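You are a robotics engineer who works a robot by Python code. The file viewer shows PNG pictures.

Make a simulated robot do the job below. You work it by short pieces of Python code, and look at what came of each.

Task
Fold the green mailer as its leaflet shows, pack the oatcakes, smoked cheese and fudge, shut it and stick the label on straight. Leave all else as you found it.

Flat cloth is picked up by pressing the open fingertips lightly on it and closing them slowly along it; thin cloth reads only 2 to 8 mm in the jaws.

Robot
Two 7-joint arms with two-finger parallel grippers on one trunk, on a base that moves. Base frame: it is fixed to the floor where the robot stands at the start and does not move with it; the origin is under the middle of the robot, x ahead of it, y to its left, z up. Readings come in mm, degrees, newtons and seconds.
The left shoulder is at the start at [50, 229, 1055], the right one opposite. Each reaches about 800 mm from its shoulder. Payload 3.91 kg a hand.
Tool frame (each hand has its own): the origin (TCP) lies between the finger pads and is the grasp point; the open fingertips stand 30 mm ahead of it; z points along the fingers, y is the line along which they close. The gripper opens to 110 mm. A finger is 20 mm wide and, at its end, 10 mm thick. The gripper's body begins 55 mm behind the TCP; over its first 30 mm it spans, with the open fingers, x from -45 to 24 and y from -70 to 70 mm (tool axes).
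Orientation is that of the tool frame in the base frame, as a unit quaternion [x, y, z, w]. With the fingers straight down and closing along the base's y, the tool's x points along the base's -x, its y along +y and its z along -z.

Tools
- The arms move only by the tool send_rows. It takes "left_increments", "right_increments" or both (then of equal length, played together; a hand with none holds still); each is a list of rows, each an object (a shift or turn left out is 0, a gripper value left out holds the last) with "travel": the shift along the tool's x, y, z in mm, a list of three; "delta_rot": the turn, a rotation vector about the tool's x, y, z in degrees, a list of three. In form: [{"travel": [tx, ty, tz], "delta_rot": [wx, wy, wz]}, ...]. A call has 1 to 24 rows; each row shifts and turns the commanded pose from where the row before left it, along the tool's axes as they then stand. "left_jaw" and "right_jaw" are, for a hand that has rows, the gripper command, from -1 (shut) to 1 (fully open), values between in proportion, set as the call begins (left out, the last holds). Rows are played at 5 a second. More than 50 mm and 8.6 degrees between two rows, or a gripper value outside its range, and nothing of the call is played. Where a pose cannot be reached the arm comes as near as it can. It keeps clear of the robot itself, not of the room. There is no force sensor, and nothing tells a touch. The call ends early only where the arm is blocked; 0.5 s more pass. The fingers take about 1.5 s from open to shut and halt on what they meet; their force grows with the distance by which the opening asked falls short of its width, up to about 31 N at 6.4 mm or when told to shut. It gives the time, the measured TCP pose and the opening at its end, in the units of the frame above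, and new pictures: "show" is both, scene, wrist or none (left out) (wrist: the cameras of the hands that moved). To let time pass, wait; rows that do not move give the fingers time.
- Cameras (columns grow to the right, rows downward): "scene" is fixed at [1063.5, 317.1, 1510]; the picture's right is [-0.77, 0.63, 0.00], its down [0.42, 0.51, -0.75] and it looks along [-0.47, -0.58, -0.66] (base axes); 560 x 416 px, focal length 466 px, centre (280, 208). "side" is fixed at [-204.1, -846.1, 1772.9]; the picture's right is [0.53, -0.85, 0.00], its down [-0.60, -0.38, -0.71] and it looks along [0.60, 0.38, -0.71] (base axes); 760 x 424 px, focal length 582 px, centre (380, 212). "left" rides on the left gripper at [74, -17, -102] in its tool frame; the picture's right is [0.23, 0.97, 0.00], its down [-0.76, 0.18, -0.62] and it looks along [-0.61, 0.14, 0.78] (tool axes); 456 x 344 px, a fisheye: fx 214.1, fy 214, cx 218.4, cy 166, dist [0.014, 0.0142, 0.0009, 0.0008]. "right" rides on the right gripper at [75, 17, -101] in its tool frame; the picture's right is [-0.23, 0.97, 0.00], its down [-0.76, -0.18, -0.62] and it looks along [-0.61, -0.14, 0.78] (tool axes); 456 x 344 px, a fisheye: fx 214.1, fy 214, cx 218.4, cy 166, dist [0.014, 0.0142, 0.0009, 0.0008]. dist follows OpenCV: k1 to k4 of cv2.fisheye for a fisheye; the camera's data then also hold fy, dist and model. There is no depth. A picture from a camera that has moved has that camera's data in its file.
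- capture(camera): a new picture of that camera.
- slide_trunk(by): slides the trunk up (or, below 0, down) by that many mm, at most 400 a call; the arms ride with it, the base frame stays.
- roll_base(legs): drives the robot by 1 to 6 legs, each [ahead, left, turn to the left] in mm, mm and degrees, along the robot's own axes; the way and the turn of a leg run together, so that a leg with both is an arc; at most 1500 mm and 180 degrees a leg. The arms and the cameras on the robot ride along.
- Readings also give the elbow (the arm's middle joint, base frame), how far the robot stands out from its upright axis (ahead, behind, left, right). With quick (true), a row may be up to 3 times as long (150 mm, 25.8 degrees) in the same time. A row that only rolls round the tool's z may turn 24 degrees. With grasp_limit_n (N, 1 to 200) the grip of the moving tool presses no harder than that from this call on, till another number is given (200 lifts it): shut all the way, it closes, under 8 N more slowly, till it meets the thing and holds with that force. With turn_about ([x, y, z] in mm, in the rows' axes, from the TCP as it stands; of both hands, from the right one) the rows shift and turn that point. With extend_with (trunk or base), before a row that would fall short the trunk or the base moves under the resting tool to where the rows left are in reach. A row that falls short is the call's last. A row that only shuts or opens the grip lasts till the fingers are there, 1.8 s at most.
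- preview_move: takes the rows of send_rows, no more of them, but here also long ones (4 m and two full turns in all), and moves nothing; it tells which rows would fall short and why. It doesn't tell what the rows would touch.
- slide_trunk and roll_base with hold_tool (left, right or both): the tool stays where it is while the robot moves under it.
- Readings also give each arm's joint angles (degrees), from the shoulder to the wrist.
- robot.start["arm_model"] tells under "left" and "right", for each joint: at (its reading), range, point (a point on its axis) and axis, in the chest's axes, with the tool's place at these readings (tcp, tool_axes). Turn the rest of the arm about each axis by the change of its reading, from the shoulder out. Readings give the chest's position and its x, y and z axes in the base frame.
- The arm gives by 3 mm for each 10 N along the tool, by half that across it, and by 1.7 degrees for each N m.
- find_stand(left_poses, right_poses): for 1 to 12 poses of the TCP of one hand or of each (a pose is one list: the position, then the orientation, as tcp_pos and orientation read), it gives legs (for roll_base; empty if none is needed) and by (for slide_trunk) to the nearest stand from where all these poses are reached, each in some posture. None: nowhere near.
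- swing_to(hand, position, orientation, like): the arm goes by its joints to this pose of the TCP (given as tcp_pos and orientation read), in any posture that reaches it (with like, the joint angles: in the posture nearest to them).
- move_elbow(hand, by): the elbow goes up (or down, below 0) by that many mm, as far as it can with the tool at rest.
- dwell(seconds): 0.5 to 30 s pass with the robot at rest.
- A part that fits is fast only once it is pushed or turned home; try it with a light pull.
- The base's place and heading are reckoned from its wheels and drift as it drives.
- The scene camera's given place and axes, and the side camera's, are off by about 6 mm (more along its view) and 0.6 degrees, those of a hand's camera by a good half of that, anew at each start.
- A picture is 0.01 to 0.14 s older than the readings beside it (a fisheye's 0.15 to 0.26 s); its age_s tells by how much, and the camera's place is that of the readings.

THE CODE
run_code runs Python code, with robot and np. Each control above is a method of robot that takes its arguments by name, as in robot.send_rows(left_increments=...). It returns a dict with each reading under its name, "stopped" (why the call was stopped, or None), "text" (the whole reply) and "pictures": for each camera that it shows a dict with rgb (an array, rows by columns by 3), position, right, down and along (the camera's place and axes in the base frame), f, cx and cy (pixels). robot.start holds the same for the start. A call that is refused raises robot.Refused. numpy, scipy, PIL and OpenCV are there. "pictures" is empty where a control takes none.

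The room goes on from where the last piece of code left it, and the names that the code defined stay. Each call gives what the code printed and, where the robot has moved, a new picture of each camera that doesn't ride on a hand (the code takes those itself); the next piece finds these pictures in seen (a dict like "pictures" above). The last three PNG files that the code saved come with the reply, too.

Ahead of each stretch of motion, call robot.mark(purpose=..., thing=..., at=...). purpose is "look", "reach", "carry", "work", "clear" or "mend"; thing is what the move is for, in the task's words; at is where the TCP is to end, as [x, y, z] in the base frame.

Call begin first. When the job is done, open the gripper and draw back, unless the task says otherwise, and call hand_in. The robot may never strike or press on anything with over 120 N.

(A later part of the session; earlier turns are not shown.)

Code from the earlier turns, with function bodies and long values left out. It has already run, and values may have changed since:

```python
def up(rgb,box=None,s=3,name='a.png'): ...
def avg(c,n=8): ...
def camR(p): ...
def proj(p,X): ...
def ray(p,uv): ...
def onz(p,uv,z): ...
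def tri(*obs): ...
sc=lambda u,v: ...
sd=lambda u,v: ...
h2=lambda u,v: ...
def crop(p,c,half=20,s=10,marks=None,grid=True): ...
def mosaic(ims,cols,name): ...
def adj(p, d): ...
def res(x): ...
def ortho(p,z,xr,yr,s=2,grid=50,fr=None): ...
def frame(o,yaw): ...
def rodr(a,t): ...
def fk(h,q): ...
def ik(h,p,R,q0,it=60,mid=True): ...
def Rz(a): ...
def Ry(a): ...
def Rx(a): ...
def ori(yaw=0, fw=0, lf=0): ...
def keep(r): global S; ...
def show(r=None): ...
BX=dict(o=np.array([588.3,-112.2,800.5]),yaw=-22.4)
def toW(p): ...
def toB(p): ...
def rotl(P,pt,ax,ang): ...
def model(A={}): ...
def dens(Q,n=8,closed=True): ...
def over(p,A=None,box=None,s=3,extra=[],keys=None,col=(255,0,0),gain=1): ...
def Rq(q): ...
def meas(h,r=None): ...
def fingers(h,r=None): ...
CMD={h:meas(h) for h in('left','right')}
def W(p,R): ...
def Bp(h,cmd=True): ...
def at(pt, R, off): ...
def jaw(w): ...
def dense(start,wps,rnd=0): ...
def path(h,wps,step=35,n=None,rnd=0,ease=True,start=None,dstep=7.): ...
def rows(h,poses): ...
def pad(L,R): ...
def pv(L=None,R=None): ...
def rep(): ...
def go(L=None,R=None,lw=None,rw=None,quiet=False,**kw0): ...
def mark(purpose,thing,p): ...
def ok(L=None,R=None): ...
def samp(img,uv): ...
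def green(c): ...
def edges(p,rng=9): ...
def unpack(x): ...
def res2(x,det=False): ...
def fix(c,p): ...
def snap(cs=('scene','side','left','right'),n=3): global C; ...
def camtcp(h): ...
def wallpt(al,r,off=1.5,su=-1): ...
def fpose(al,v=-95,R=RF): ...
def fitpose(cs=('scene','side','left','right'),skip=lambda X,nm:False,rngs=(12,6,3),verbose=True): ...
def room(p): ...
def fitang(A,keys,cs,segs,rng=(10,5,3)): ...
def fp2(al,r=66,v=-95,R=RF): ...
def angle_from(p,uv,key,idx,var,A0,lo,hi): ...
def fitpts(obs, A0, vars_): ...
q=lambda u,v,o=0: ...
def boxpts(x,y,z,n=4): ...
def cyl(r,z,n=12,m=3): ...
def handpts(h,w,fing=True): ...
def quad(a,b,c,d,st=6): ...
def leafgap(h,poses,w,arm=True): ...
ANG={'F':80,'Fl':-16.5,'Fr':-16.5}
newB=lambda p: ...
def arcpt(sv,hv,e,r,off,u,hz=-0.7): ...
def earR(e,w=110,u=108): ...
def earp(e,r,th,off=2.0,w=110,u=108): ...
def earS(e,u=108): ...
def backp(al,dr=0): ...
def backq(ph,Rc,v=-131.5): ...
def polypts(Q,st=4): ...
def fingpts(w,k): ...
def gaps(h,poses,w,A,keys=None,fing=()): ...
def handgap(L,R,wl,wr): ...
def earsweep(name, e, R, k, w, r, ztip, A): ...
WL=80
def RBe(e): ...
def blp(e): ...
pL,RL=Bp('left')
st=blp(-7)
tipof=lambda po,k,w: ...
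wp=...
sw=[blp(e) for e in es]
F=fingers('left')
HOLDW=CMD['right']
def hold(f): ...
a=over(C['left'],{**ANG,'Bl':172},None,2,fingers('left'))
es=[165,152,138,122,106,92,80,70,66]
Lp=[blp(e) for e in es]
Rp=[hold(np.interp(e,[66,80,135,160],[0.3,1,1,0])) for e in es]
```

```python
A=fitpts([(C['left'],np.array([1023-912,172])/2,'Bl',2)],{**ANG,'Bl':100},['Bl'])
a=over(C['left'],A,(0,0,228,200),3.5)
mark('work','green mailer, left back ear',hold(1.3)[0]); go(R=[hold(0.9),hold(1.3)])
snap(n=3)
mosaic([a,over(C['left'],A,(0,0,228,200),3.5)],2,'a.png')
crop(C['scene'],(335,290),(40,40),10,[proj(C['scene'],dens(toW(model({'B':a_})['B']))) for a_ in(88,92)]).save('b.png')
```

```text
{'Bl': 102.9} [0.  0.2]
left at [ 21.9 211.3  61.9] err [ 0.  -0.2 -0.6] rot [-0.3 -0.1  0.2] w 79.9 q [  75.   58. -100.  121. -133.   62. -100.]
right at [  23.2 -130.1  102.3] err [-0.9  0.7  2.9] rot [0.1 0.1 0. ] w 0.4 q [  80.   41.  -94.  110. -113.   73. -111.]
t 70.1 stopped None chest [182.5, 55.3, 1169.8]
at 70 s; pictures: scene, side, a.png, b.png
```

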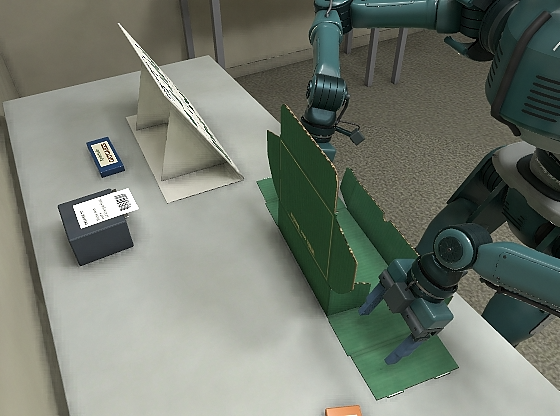

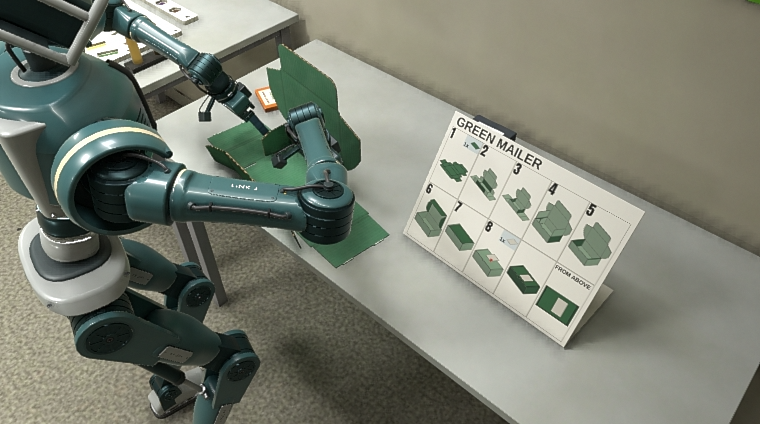

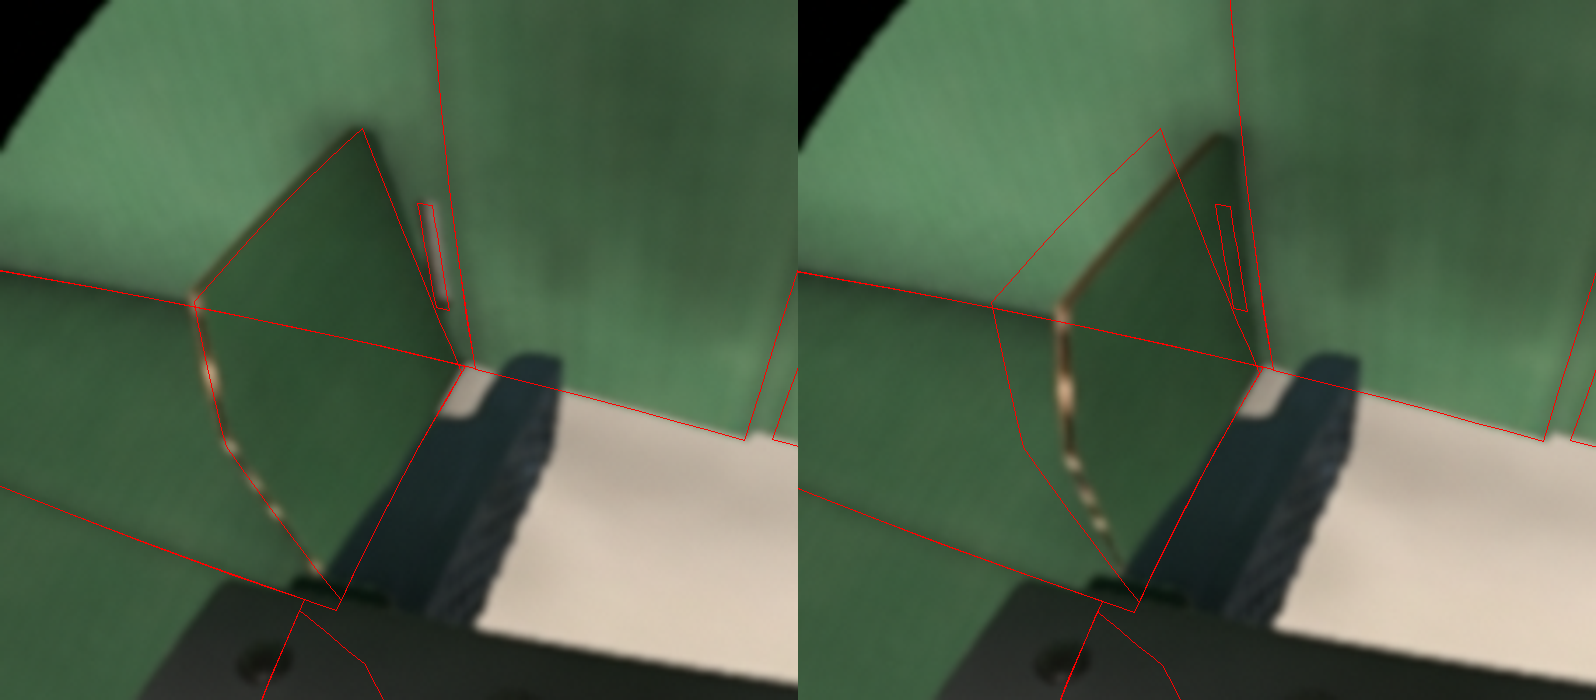

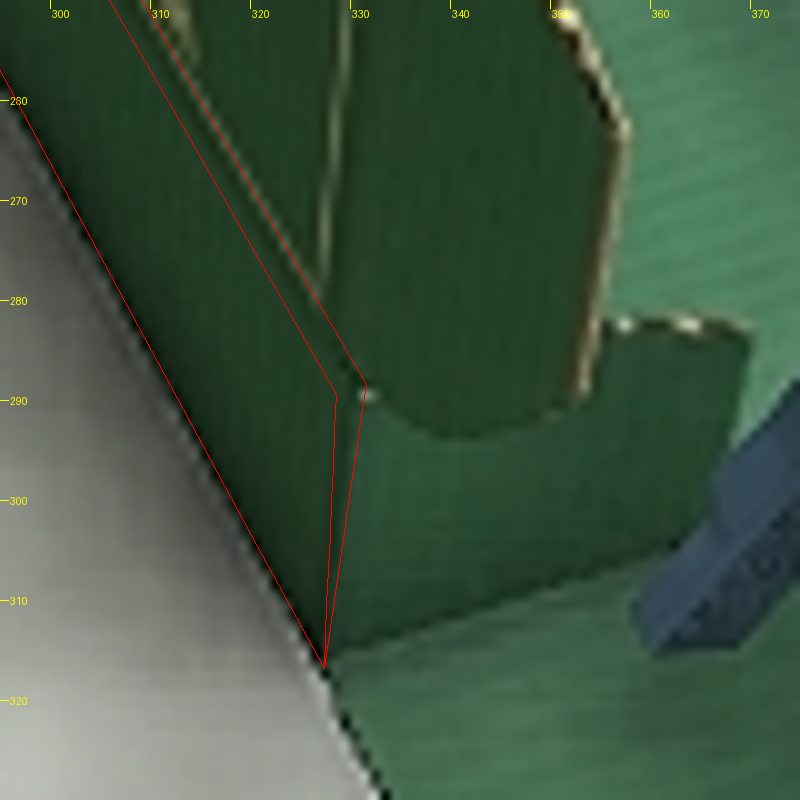

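```python
A=fitpts([(C['left'],np.array([1062-798,308])/3.5,'Bl',2)],{**ANG,'B':90.5,'Bl':92},['Bl']); ANG['Bl']=A['Bl']
R0=ori()
def flp(e): return earsweep('Fl',e,R0,-1,WL,np.interp(e,[-20,20],[64,60]),np.interp(e,[-25,40],[30,16]),ANG)
st=flp(-25); pL,RL=Bp('left')
wp=[((-40,232,112),ori(0,12,-2)),(st[0]+[4,6,62],R0),(st[0]+[-4,0,25],R0),st]
La=path('left',wp,rnd=18,step=32); print(st[0],gaps('left',La,WL,ANG,fing=(1,-1)))
es=[-17,-8,3,15,27,39,51,63,75,87,99,111,123,135,146,156,163,167]
Lp=[flp(e) for e in es]
print([(e,gaps('left',[po],WL,{**ANG,'Fl':e},fing=(1,),keys=['F','Fl','Bl','lid','Dl'])) for e,po in zip(es[::3],Lp[::3])],gaps('left',Lp,WL,ANG,fing=(-1,),keys=['F','Bl']))
if ok(La+Lp[::2]):
    mark('reach','green mailer, left front ear',st[0]); go(La,[hold(0.6),hold(0)],quiet=True)
    mark('work','green mailer, left front ear',Lp[-1][0]); go(Lp)
    snap(n=2); a=over(C['left'],{**ANG,'Fl':167},None,2,fingers('left'))
    Lp=[flp(e) for e in(160,147,133,118,103,88,74,64)]
    mark('clear','green mailer, left front ear',Lp[-1][0]); go(Lp)
    snap(n=3); fitpose(skip=lambda X,nm:abs(X[0])>82,rngs=(8,3))
    mosaic([a,over(C['left'],{**ANG,'Fl':86},None,2,fingers('left'))],2,'a.png')
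    mosaic([over(C['scene'],{**ANG,'Fl':86},(300,160,470,340),4.5),over(C['right'],{**ANG,'Fl':86},None,2)],2,'b.png')
```

```text
{'Bl': 90.1} [-1.   4.8]
[-130.2  218.5   57.2] {'Fl': (11, 8)}
[(-17, {}), (15, {}), (51, {'Fl': (21, 0)}), (87, {'Fl': (21, 0)}), (123, {}), (156, {})] {'F': (16, 17), 'Bl': (15, 10)}
18 rows: every row is in reach
left at [-59.6 112.   49.5] err [-0.7 -0.2  1.4] rot [-0.1 -0.2  0.2] w 80.0 q [  77.   36. -101.  115. -108.   78.  -94.]
right at [  22.1 -129.3  100.5] err [-0.7  1.5  8.5] rot [ 0.1 -0.4  0. ] w 0.4 q [  80.   42.  -94.  110. -114.   72. -110.]
t 78.0 stopped None chest [182.0, 55.3, 1168.4]
left at [-38.6 211.5  44.7] err [-0.6 -0.4  0.2] rot [-0.2 -0.3  0.1] w 79.9 q [  77.   53. -101.  117. -107.   75. -110.]
right at [  22.1 -129.3  100.5] err [-0.7  1.5  8.5] rot [ 0.1 -0.5  0. ] w 0.4 q [  80.   42.  -94.  110. -114.   72. -110.]
t 80.0 stopped None chest [181.9, 55.5, 1168.4]
pose [ 586.8 -100.4  -18.6] [21, 28, 6, 11] 0.13
at 80 s; pictures: scene, side, a.png, b.png
```

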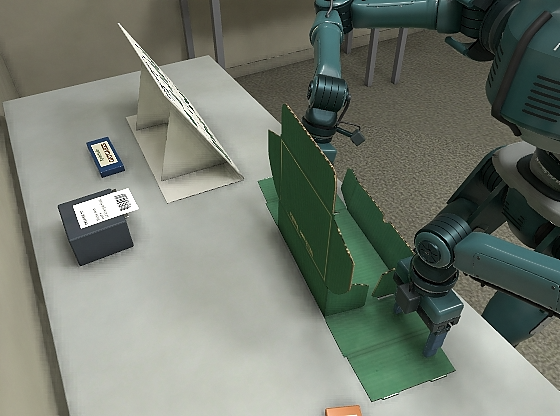

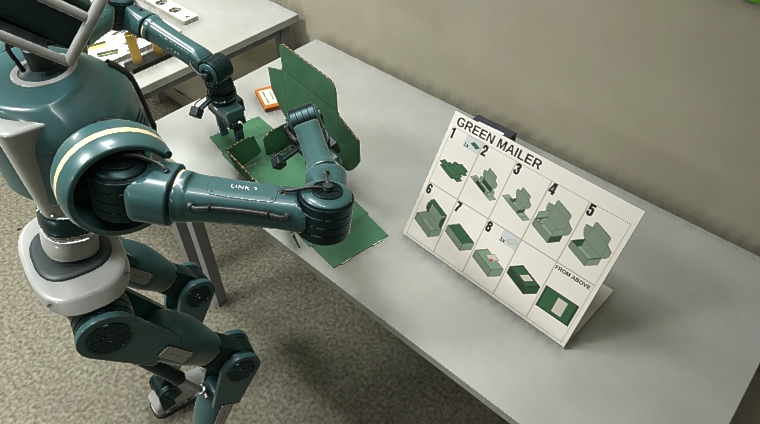

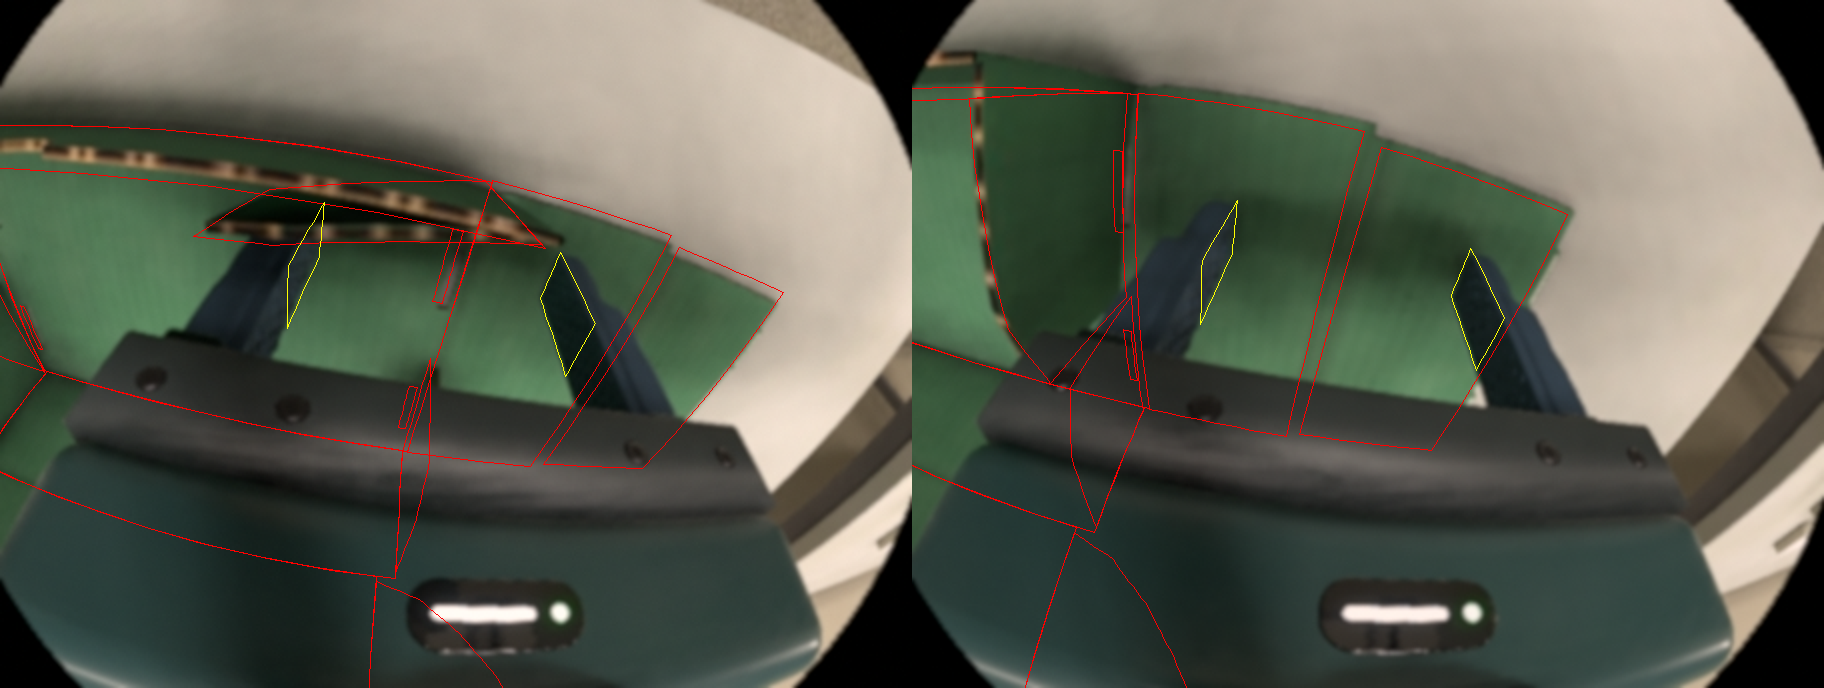

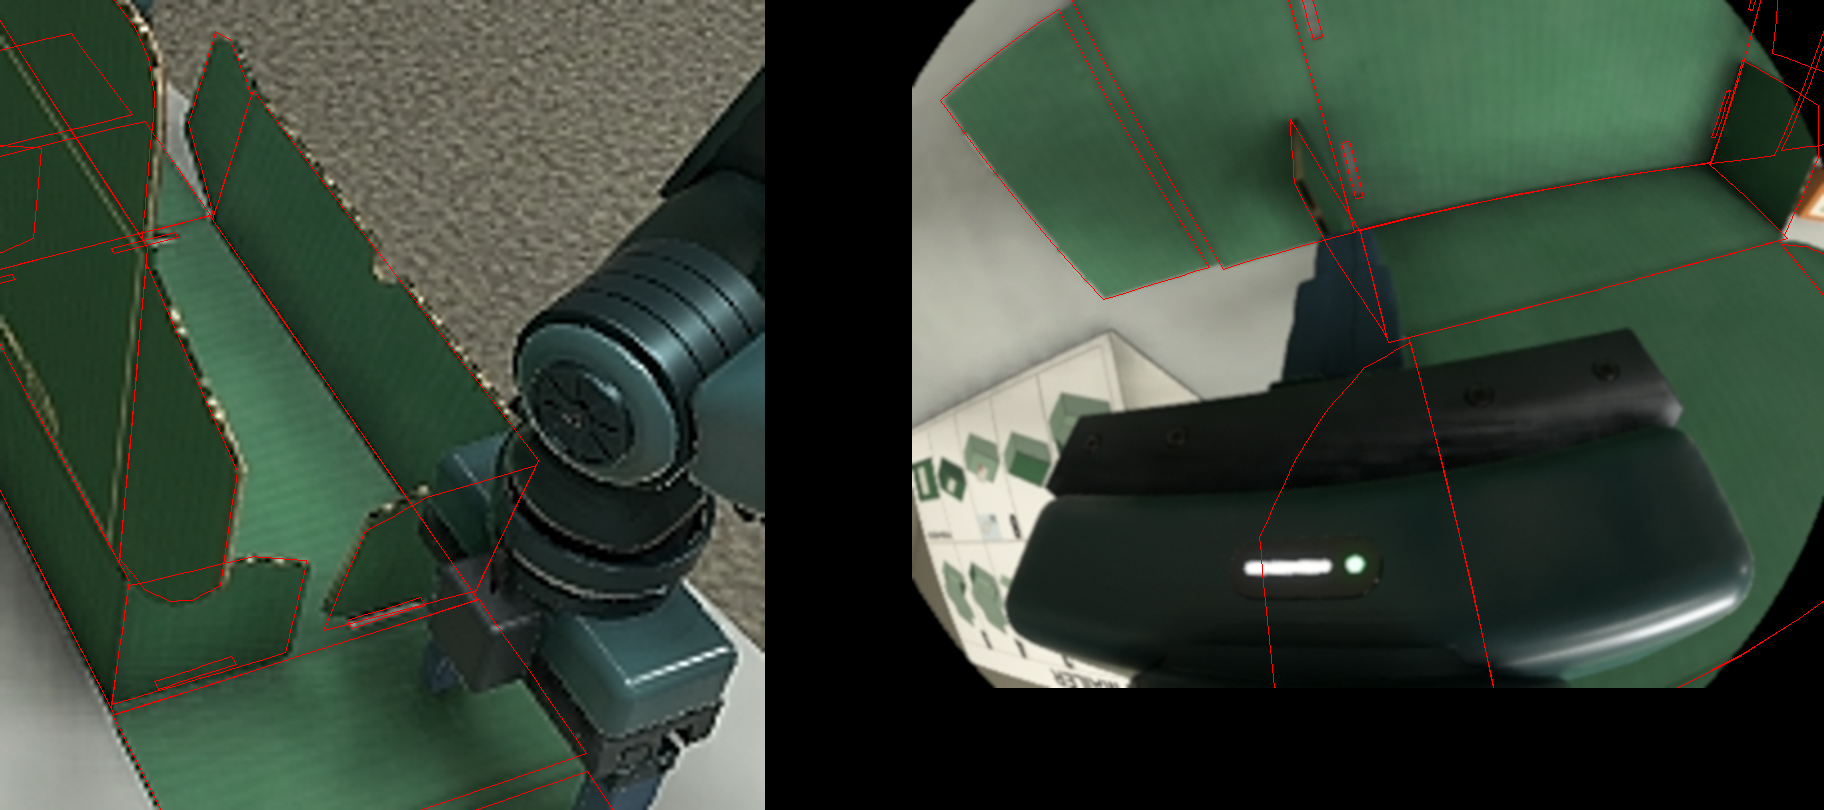

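```python
ANG.update(F=77,Fl=86,Bl=91,B=92,lid=-2)
RW=ori(0,0,-3)
def wingB(v,z,R=RW,u=10): return at((u,v,z),R,(0,55,30))
Lp=path('left',[wingB(296,14),wingB(295,4)],step=18,rnd=6)
mark('reach','green mailer, left side wall',Lp[-1][0]); go(Lp,lw=110)
snap(n=5); fitpose(skip=lambda X,nm:abs(X[0])>82,rngs=(6,3))
print(camtcp('left'),Bp('left')[0])
mosaic([over(C['left'],ANG,None,2,fingers('left')),over(C['left'],ANG,(260,100,340,186),8,fingers('left'))],2,'a.png')
mosaic([over(C['scene'],ANG,(250,90,470,416),2.6),over(C['side'],ANG,(200,20,400,220),4.2)],2,'b.png')
```

```text
left at [  8.4 242.2  37.1] err [-1.6  0.5  0.2] rot [-0.1  0.1  0.1] w 110.2 q [  78.   54. -101.  104. -100.   70. -125.]
right at [  21.8 -130.   100.5] err [-0.8  1.5  8.5] rot [ 0.1 -0.4  0. ] w 0.4 q [  80.   42.  -94.  110. -114.   72. -110.]
t 81.2 stopped None chest [182.4, 56.1, 1169.3]
pose [ 586.7 -101.1  -18.6] [20, 29, 7, 11] 0.14
[ 10.4 242.1  35.6] [  9.7 242.3  36.8]
at 81 s; pictures: scene, side, a.png, b.png
```

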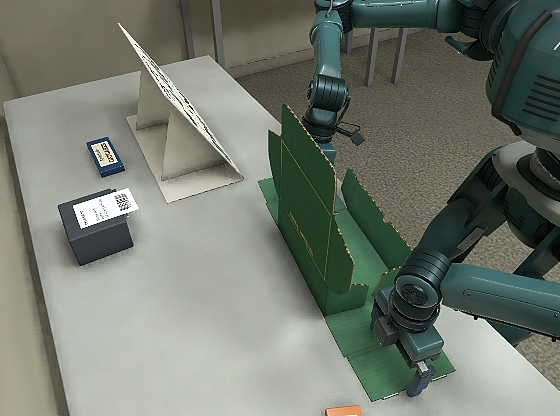

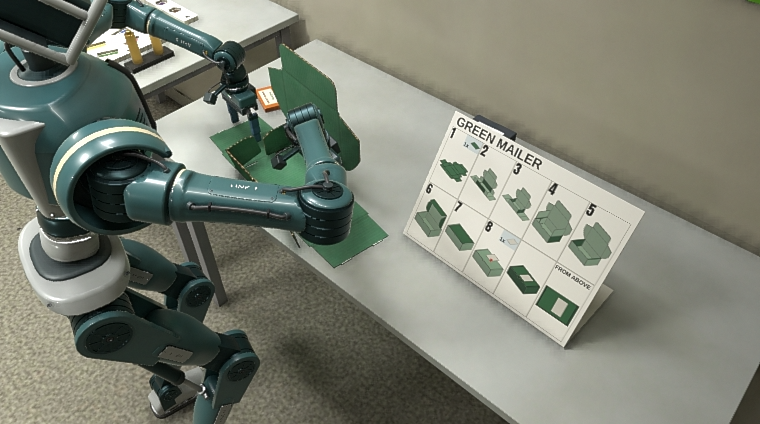

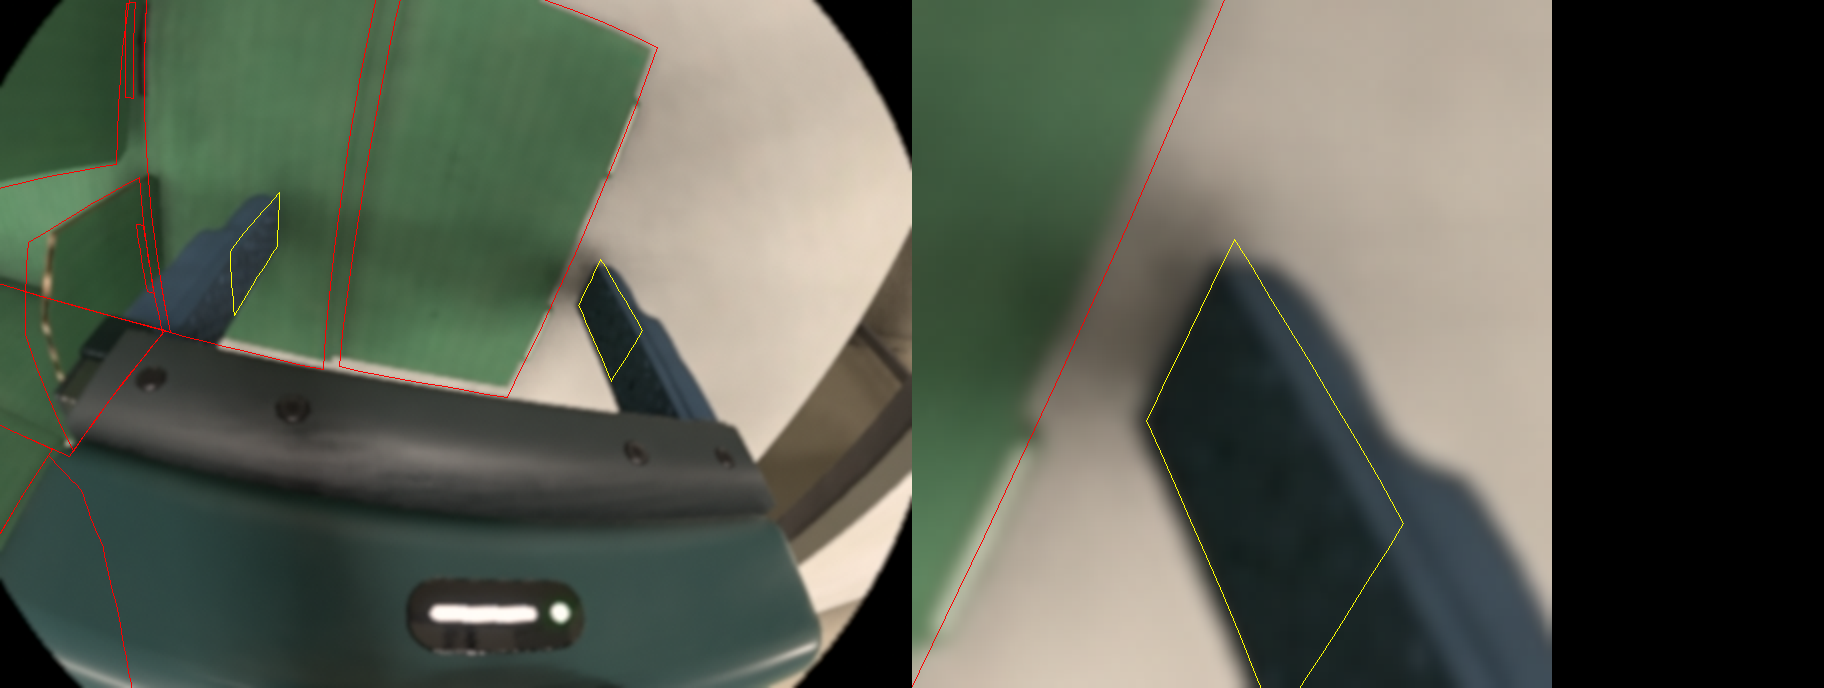

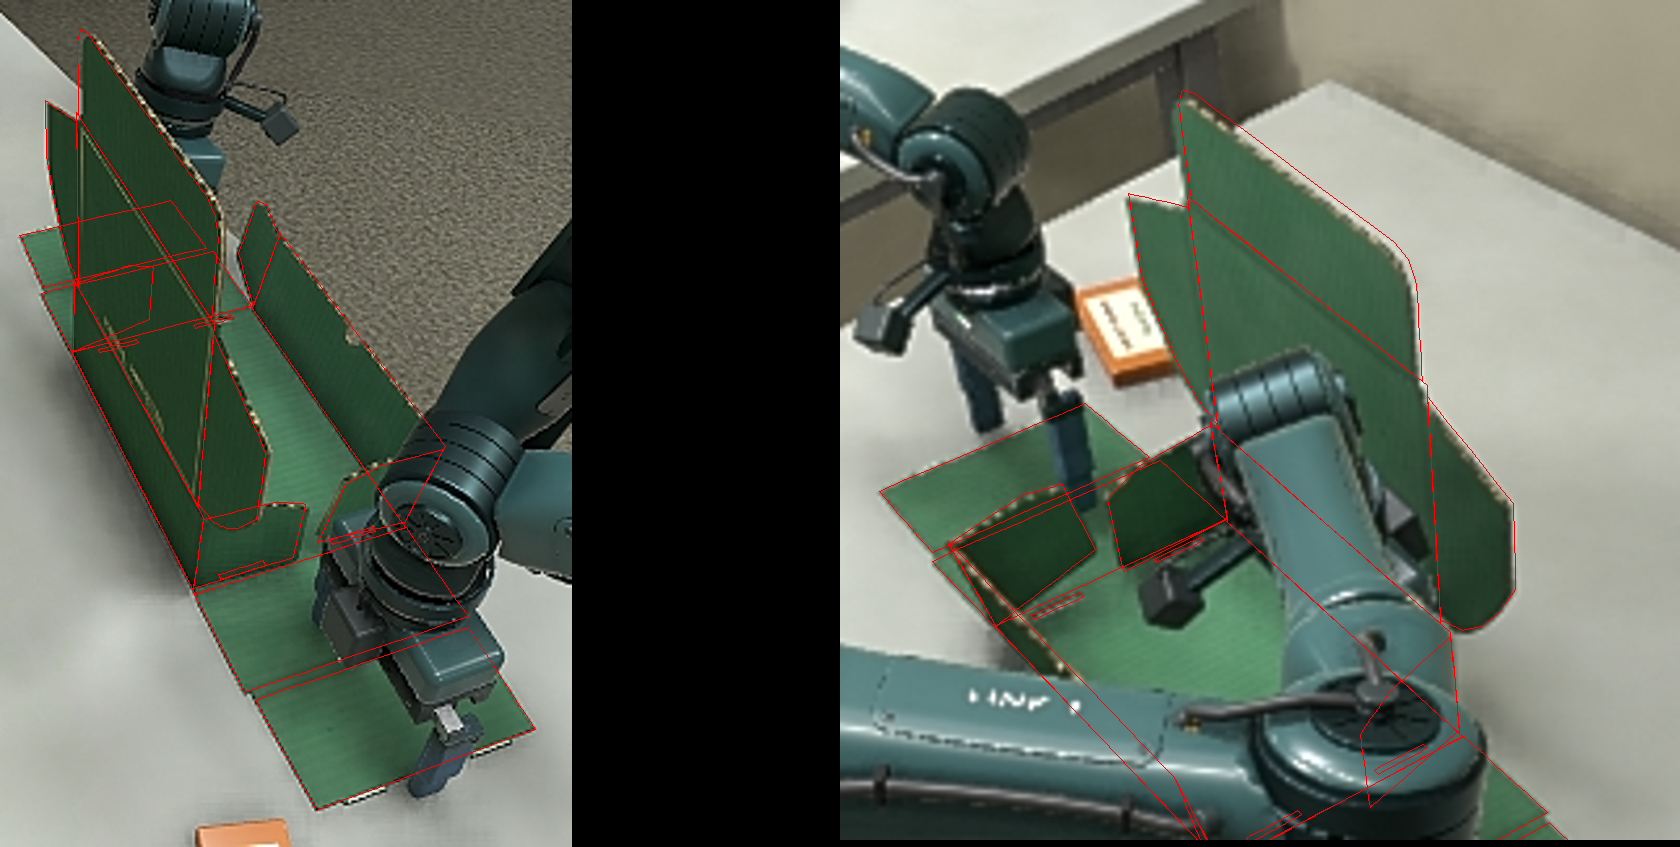

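```python
def wingarc(e,r,th,sv=1,off=2.3,u=10):
    return at(arcpt(sv,208,e,r,off,u),ori(0,0,-sv*th),(0,sv*55,30))
Lp=[wingB(293,-1),wingB(291,-3.2),wingB(288,-3.2),wingB(285.5,-3.2),wingB(284.8,-3.2)]+[wingarc(e,76.8,th) for e,th in[(1.5,3),(4,4),(8,6),(13,9),(19,13),(25,17),(31,21)]]
print(gaps('left',Lp,110,ANG,keys=['Bl','Fl','Dl','lid','F'],fing=(-1,)))
mark('work','green mailer, left side wall',Lp[-1][0]); go(Lp)
snap(n=3); A={**ANG,'Il':31}
mosaic([over(C['left'],A,None,2,fingers('left')),over(C['scene'],A,(300,240,480,416),3.9)],2,'a.png')
```

```text
{}
left at [ 11.4 232.7  84.3] err [ 1.4 -1.7 -0.3] rot [-0.  -0.1 -0. ] w 110.2 q [  76.   62.  -93.  105.  -84.   63. -138.]
right at [  24.6 -132.1   99.5] err [ 2.1 -1.3  7.5] rot [ 0.  -0.4 -0.1] w 0.4 q [  80.   42.  -94.  110. -114.   72. -110.]
t 84.1 stopped None chest [182.4, 55.7, 1169.2]
at 84 s; pictures: scene, side, a.png
```

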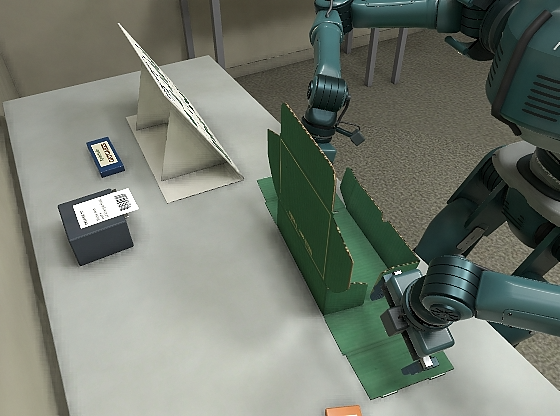

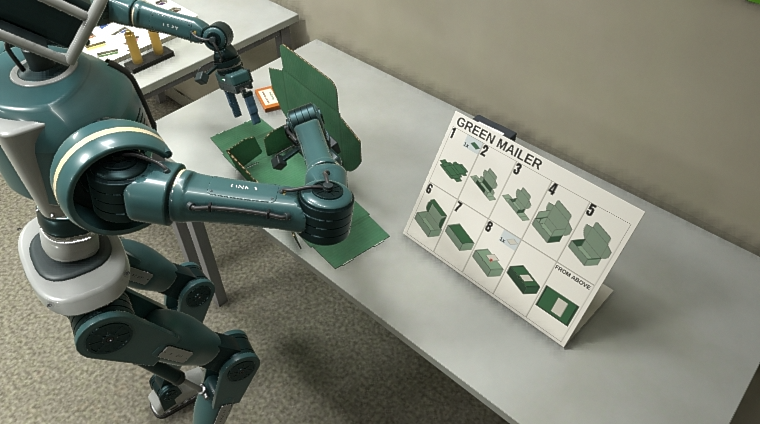

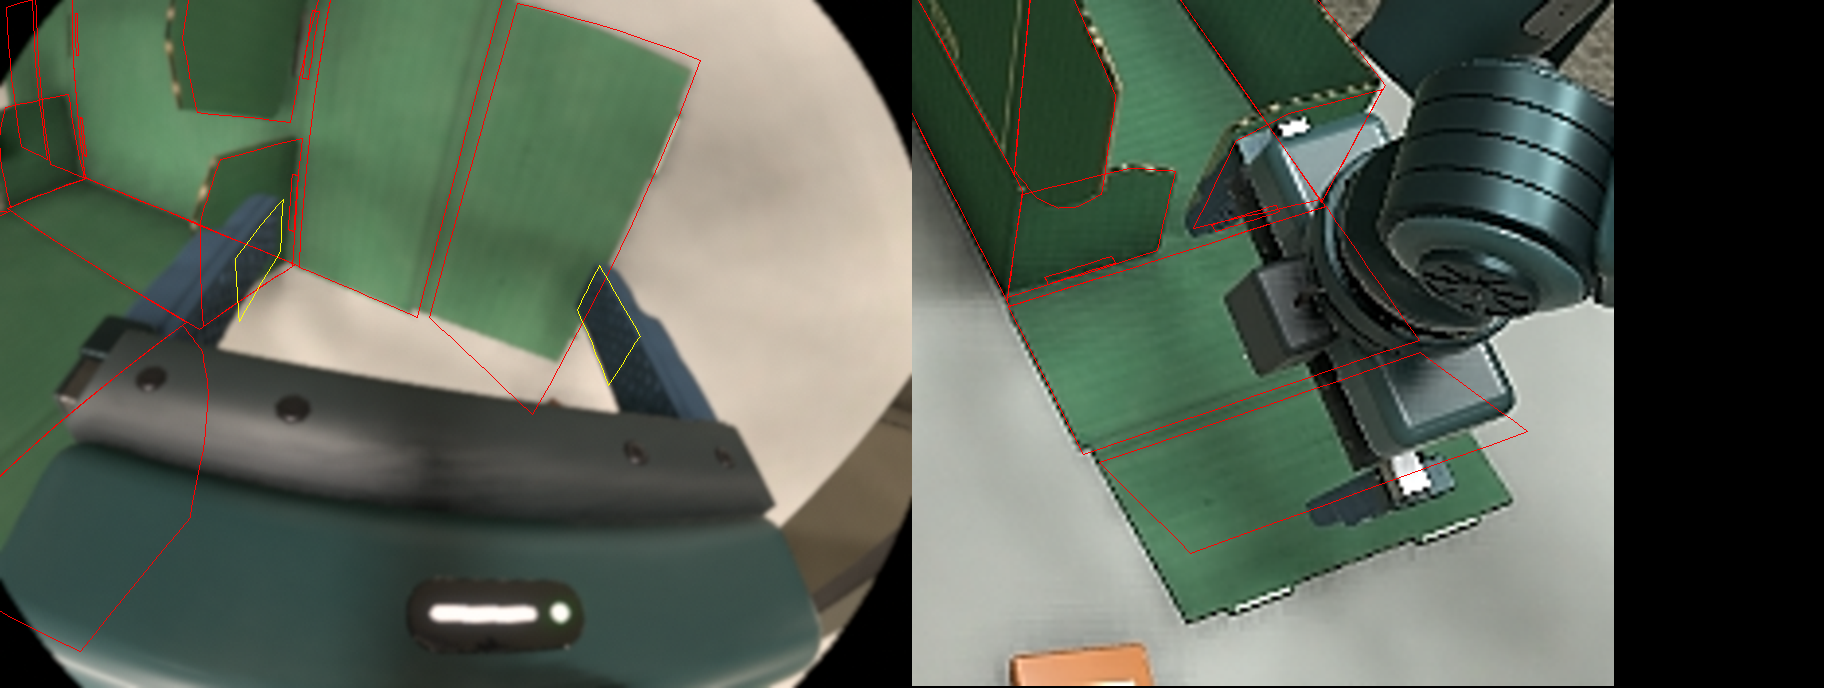

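```python
o_old=BX['o'].copy(); y_old=BX['yaw']
snap(n=5); fitpose(skip=lambda X,nm:abs(X[0])>82,rngs=(6,3)); print((BX['o']-o_old)@Rz(y_old),BX['yaw']-y_old); rep(); print(camtcp('right'),camtcp('left'))
mosaic([over(C['right'],ANG,(150,30,290,150),6,gain=1.8),over(C['left'],ANG,None,1.8)],2,'a.png')
```

```text
pose [ 585.7 -104.4  -18.5] [21, 34, 19, 11] 0.2
[ 0.1 -3.4  0. ] 0.12676616023764709
left at [ 11.8 236.1  84.3] err [ 1.3 -1.7 -0.3] rot [-0.  -0.1 -0. ] w 110.2 q [  76.   62.  -93.  105.  -84.   63. -138.]
right at [  24.2 -128.8   99.5] err [ 2.1 -1.3  7.5] rot [ 0.  -0.4 -0.1] w 0.4 q [  80.   42.  -94.  110. -114.   72. -110.]
t 84.1 stopped None chest [182.4, 55.7, 1169.2]
[  23.4 -127.8   98.7] [ 11.6 234.4  84.4]
at 84 s; pictures: a.png
```

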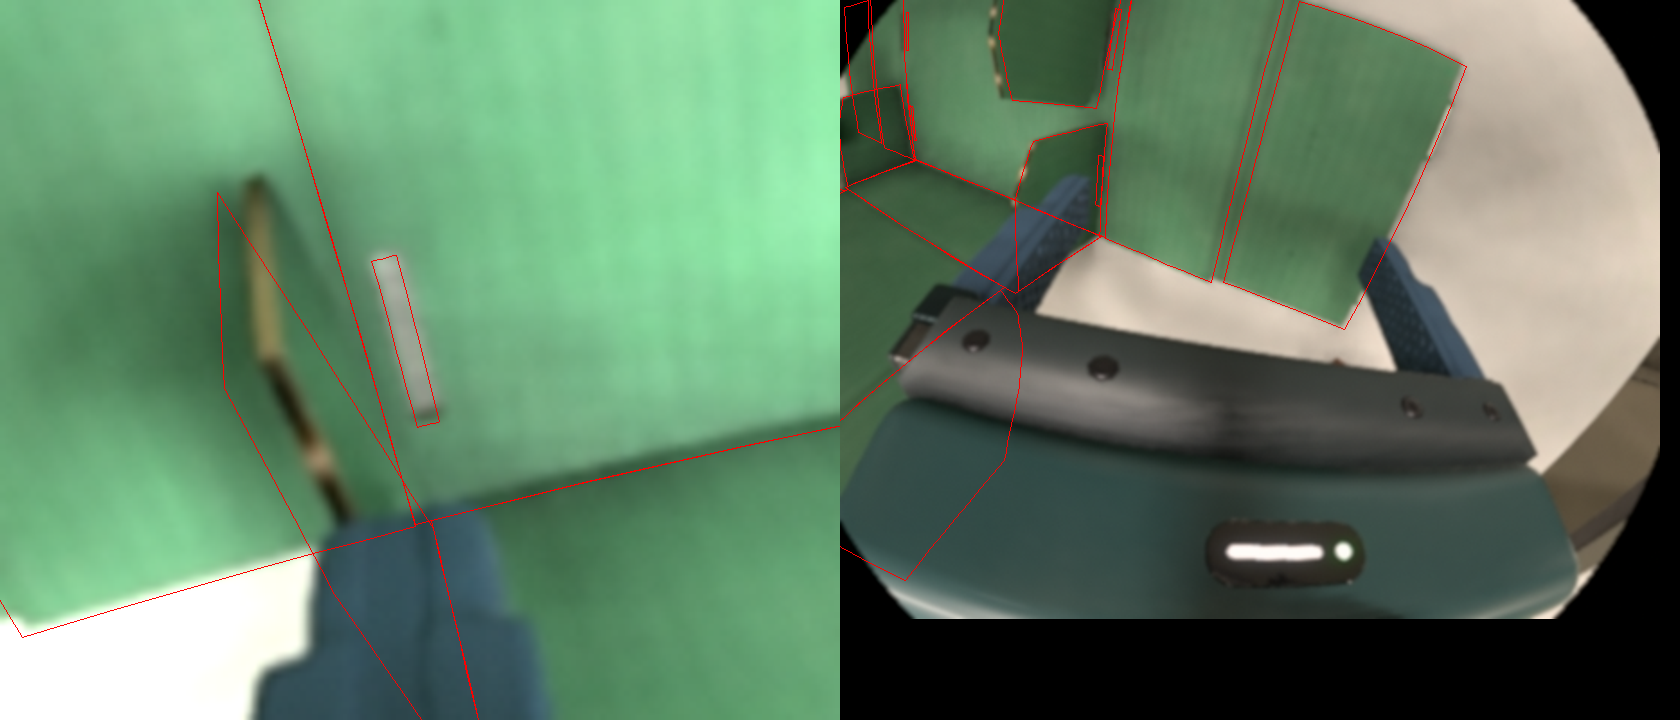

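```python
ANG['Br']=82
Lp=path('left',[wingB(294,22,ori(0,0,-10)),wingB(296,4)],step=18,rnd=6)+[wingB(295,-2),wingB(292,-3),wingB(288,-3),wingB(285.5,-3)]
mark('mend','green mailer, left side wall',Lp[-1][0]); go(Lp)
def quick(cs=('scene','side')):
    o=BX['o'].copy(); y=BX['yaw']; fitpose(cs=cs,skip=lambda X,nm:abs(X[0])>82 or X[1]>0,rngs=(4,3),verbose=False); d=(BX['o']-o)@Rz(y); print('shift',d,round(BX['yaw']-y,2)); BX['o']=o;BX['yaw']=y
snap(n=4); quick(); a=over(C['left'],None,(260,100,340,186),8,gain=1.8)
go([wingB(285,-2),wingB(285,1),wingB(284.8,5)])
snap(n=4); quick(); b=over(C['left'],None,(260,100,340,186),8,gain=1.8)
mosaic([a,b],2,'a.png'); over(C['scene'],ANG,(310,290,470,416),7).save('b.png')
```

```text
left at [ 10.6 235.6  31.7] err [0.6 3.4 1.8] rot [ 0.7 -0.1  0.1] w 110.2 q [  76.   52.  -99.  103. -102.   70. -123.]
right at [  24.2 -128.6   99.5] err [ 2.  -1.1  7.5] rot [-0.1 -0.5 -0.1] w 0.4 q [  80.   42.  -94.  110. -114.   72. -110.]
t 85.8 stopped None chest [182.2, 56.2, 1169.3]
shift [0.5 0.3 0. ] -0.07
left at [  9.1 235.7  36.9] err [-0.9  4.2 -1. ] rot [ 0.6 -0.   0.1] w 110.2 q [  77.   52.  -99.  104. -102.   71. -123.]
right at [  24.2 -128.7   99.5] err [ 2.1 -1.2  7.5] rot [-0.1 -0.4 -0.1] w 0.4 q [  80.   42.  -94.  110. -114.   72. -110.]
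t 86.7 stopped None chest [182.5, 56.4, 1169.2]
shift [ 0.1 -0.3  0. ] 0.09
at 87 s; pictures: scene, side, a.png, b.png
```

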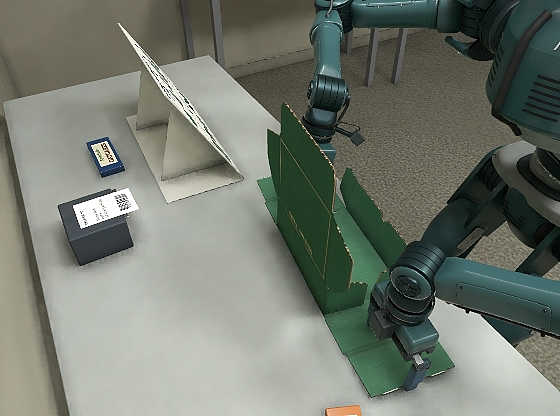

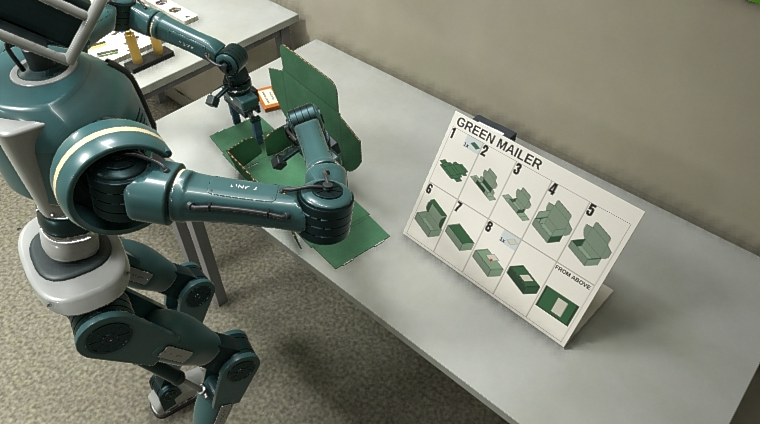

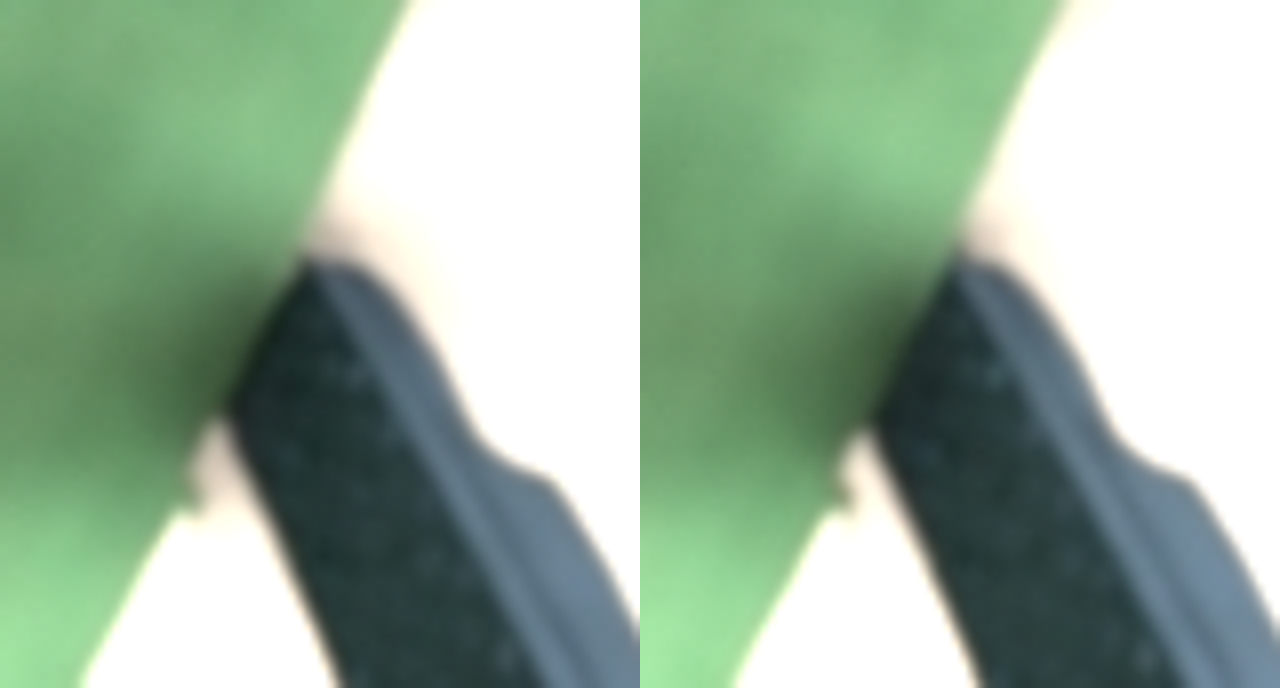

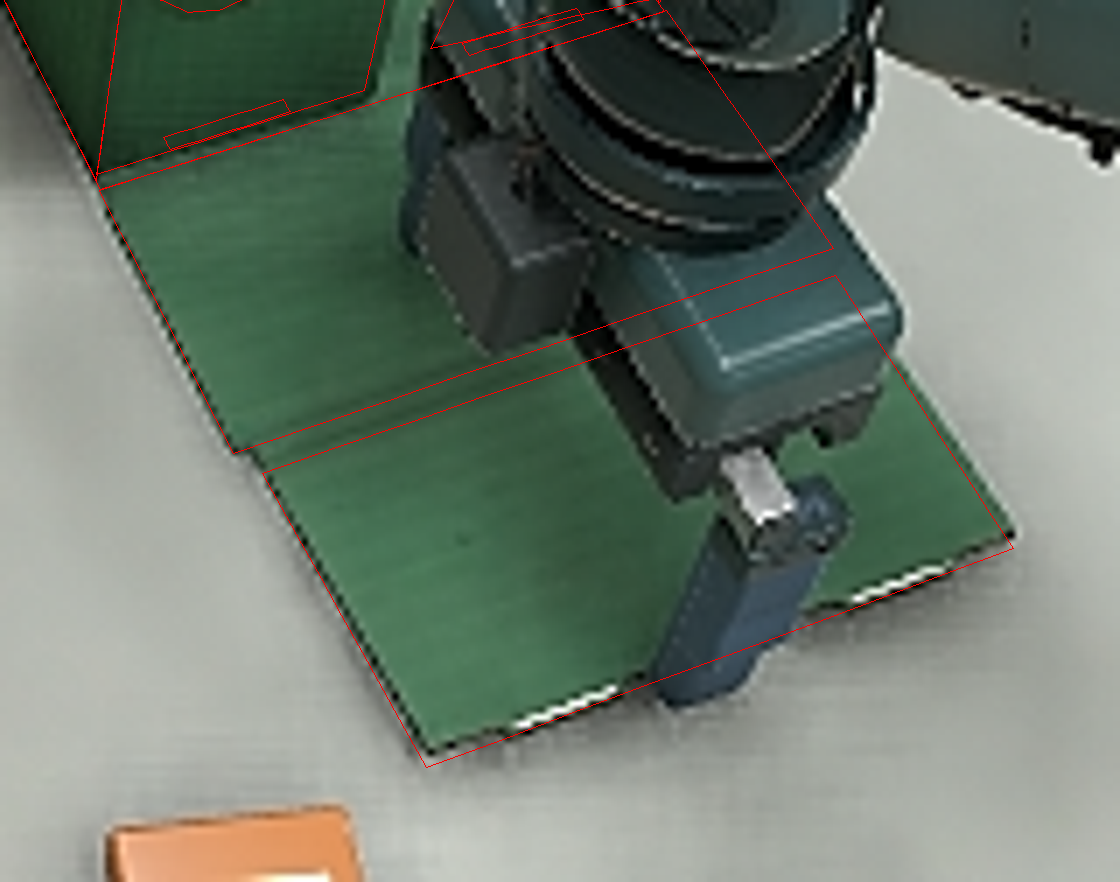

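```python
Lp=[wingarc(e,r,th) for e,r,th in[(8,77.8,3),(12,78.3,3),(17,78.5,4),(22,78.5,5),(26,78.5,6),(29,78.5,7)]]
mark('work','green mailer, left side wall',Lp[-1][0]); go(Lp)
snap(n=3); quick(); A={**ANG,'Il':28}
mosaic([over(C['left'],A,None,2,fingers('left')),over(C['scene'],A,(300,240,480,416),3.9)],2,'a.png')
```

```text
left at [  9.6 230.1  69.8] err [-0.4  3.2 -2. ] rot [0.9 0.3 0.4] w 110.2 q [  80.   54.  -98.  106.  -96.   72. -124.]
right at [  24.2 -128.8   99.5] err [ 2.1 -1.3  7.5] rot [-0.1 -0.4 -0.1] w 0.4 q [  80.   42.  -94.  110. -114.   73. -110.]
t 88.4 stopped None chest [181.1, 56.3, 1169.5]
shift [ 0.2 -1.   0. ] 0.15
at 88 s; pictures: scene, side, a.png
```

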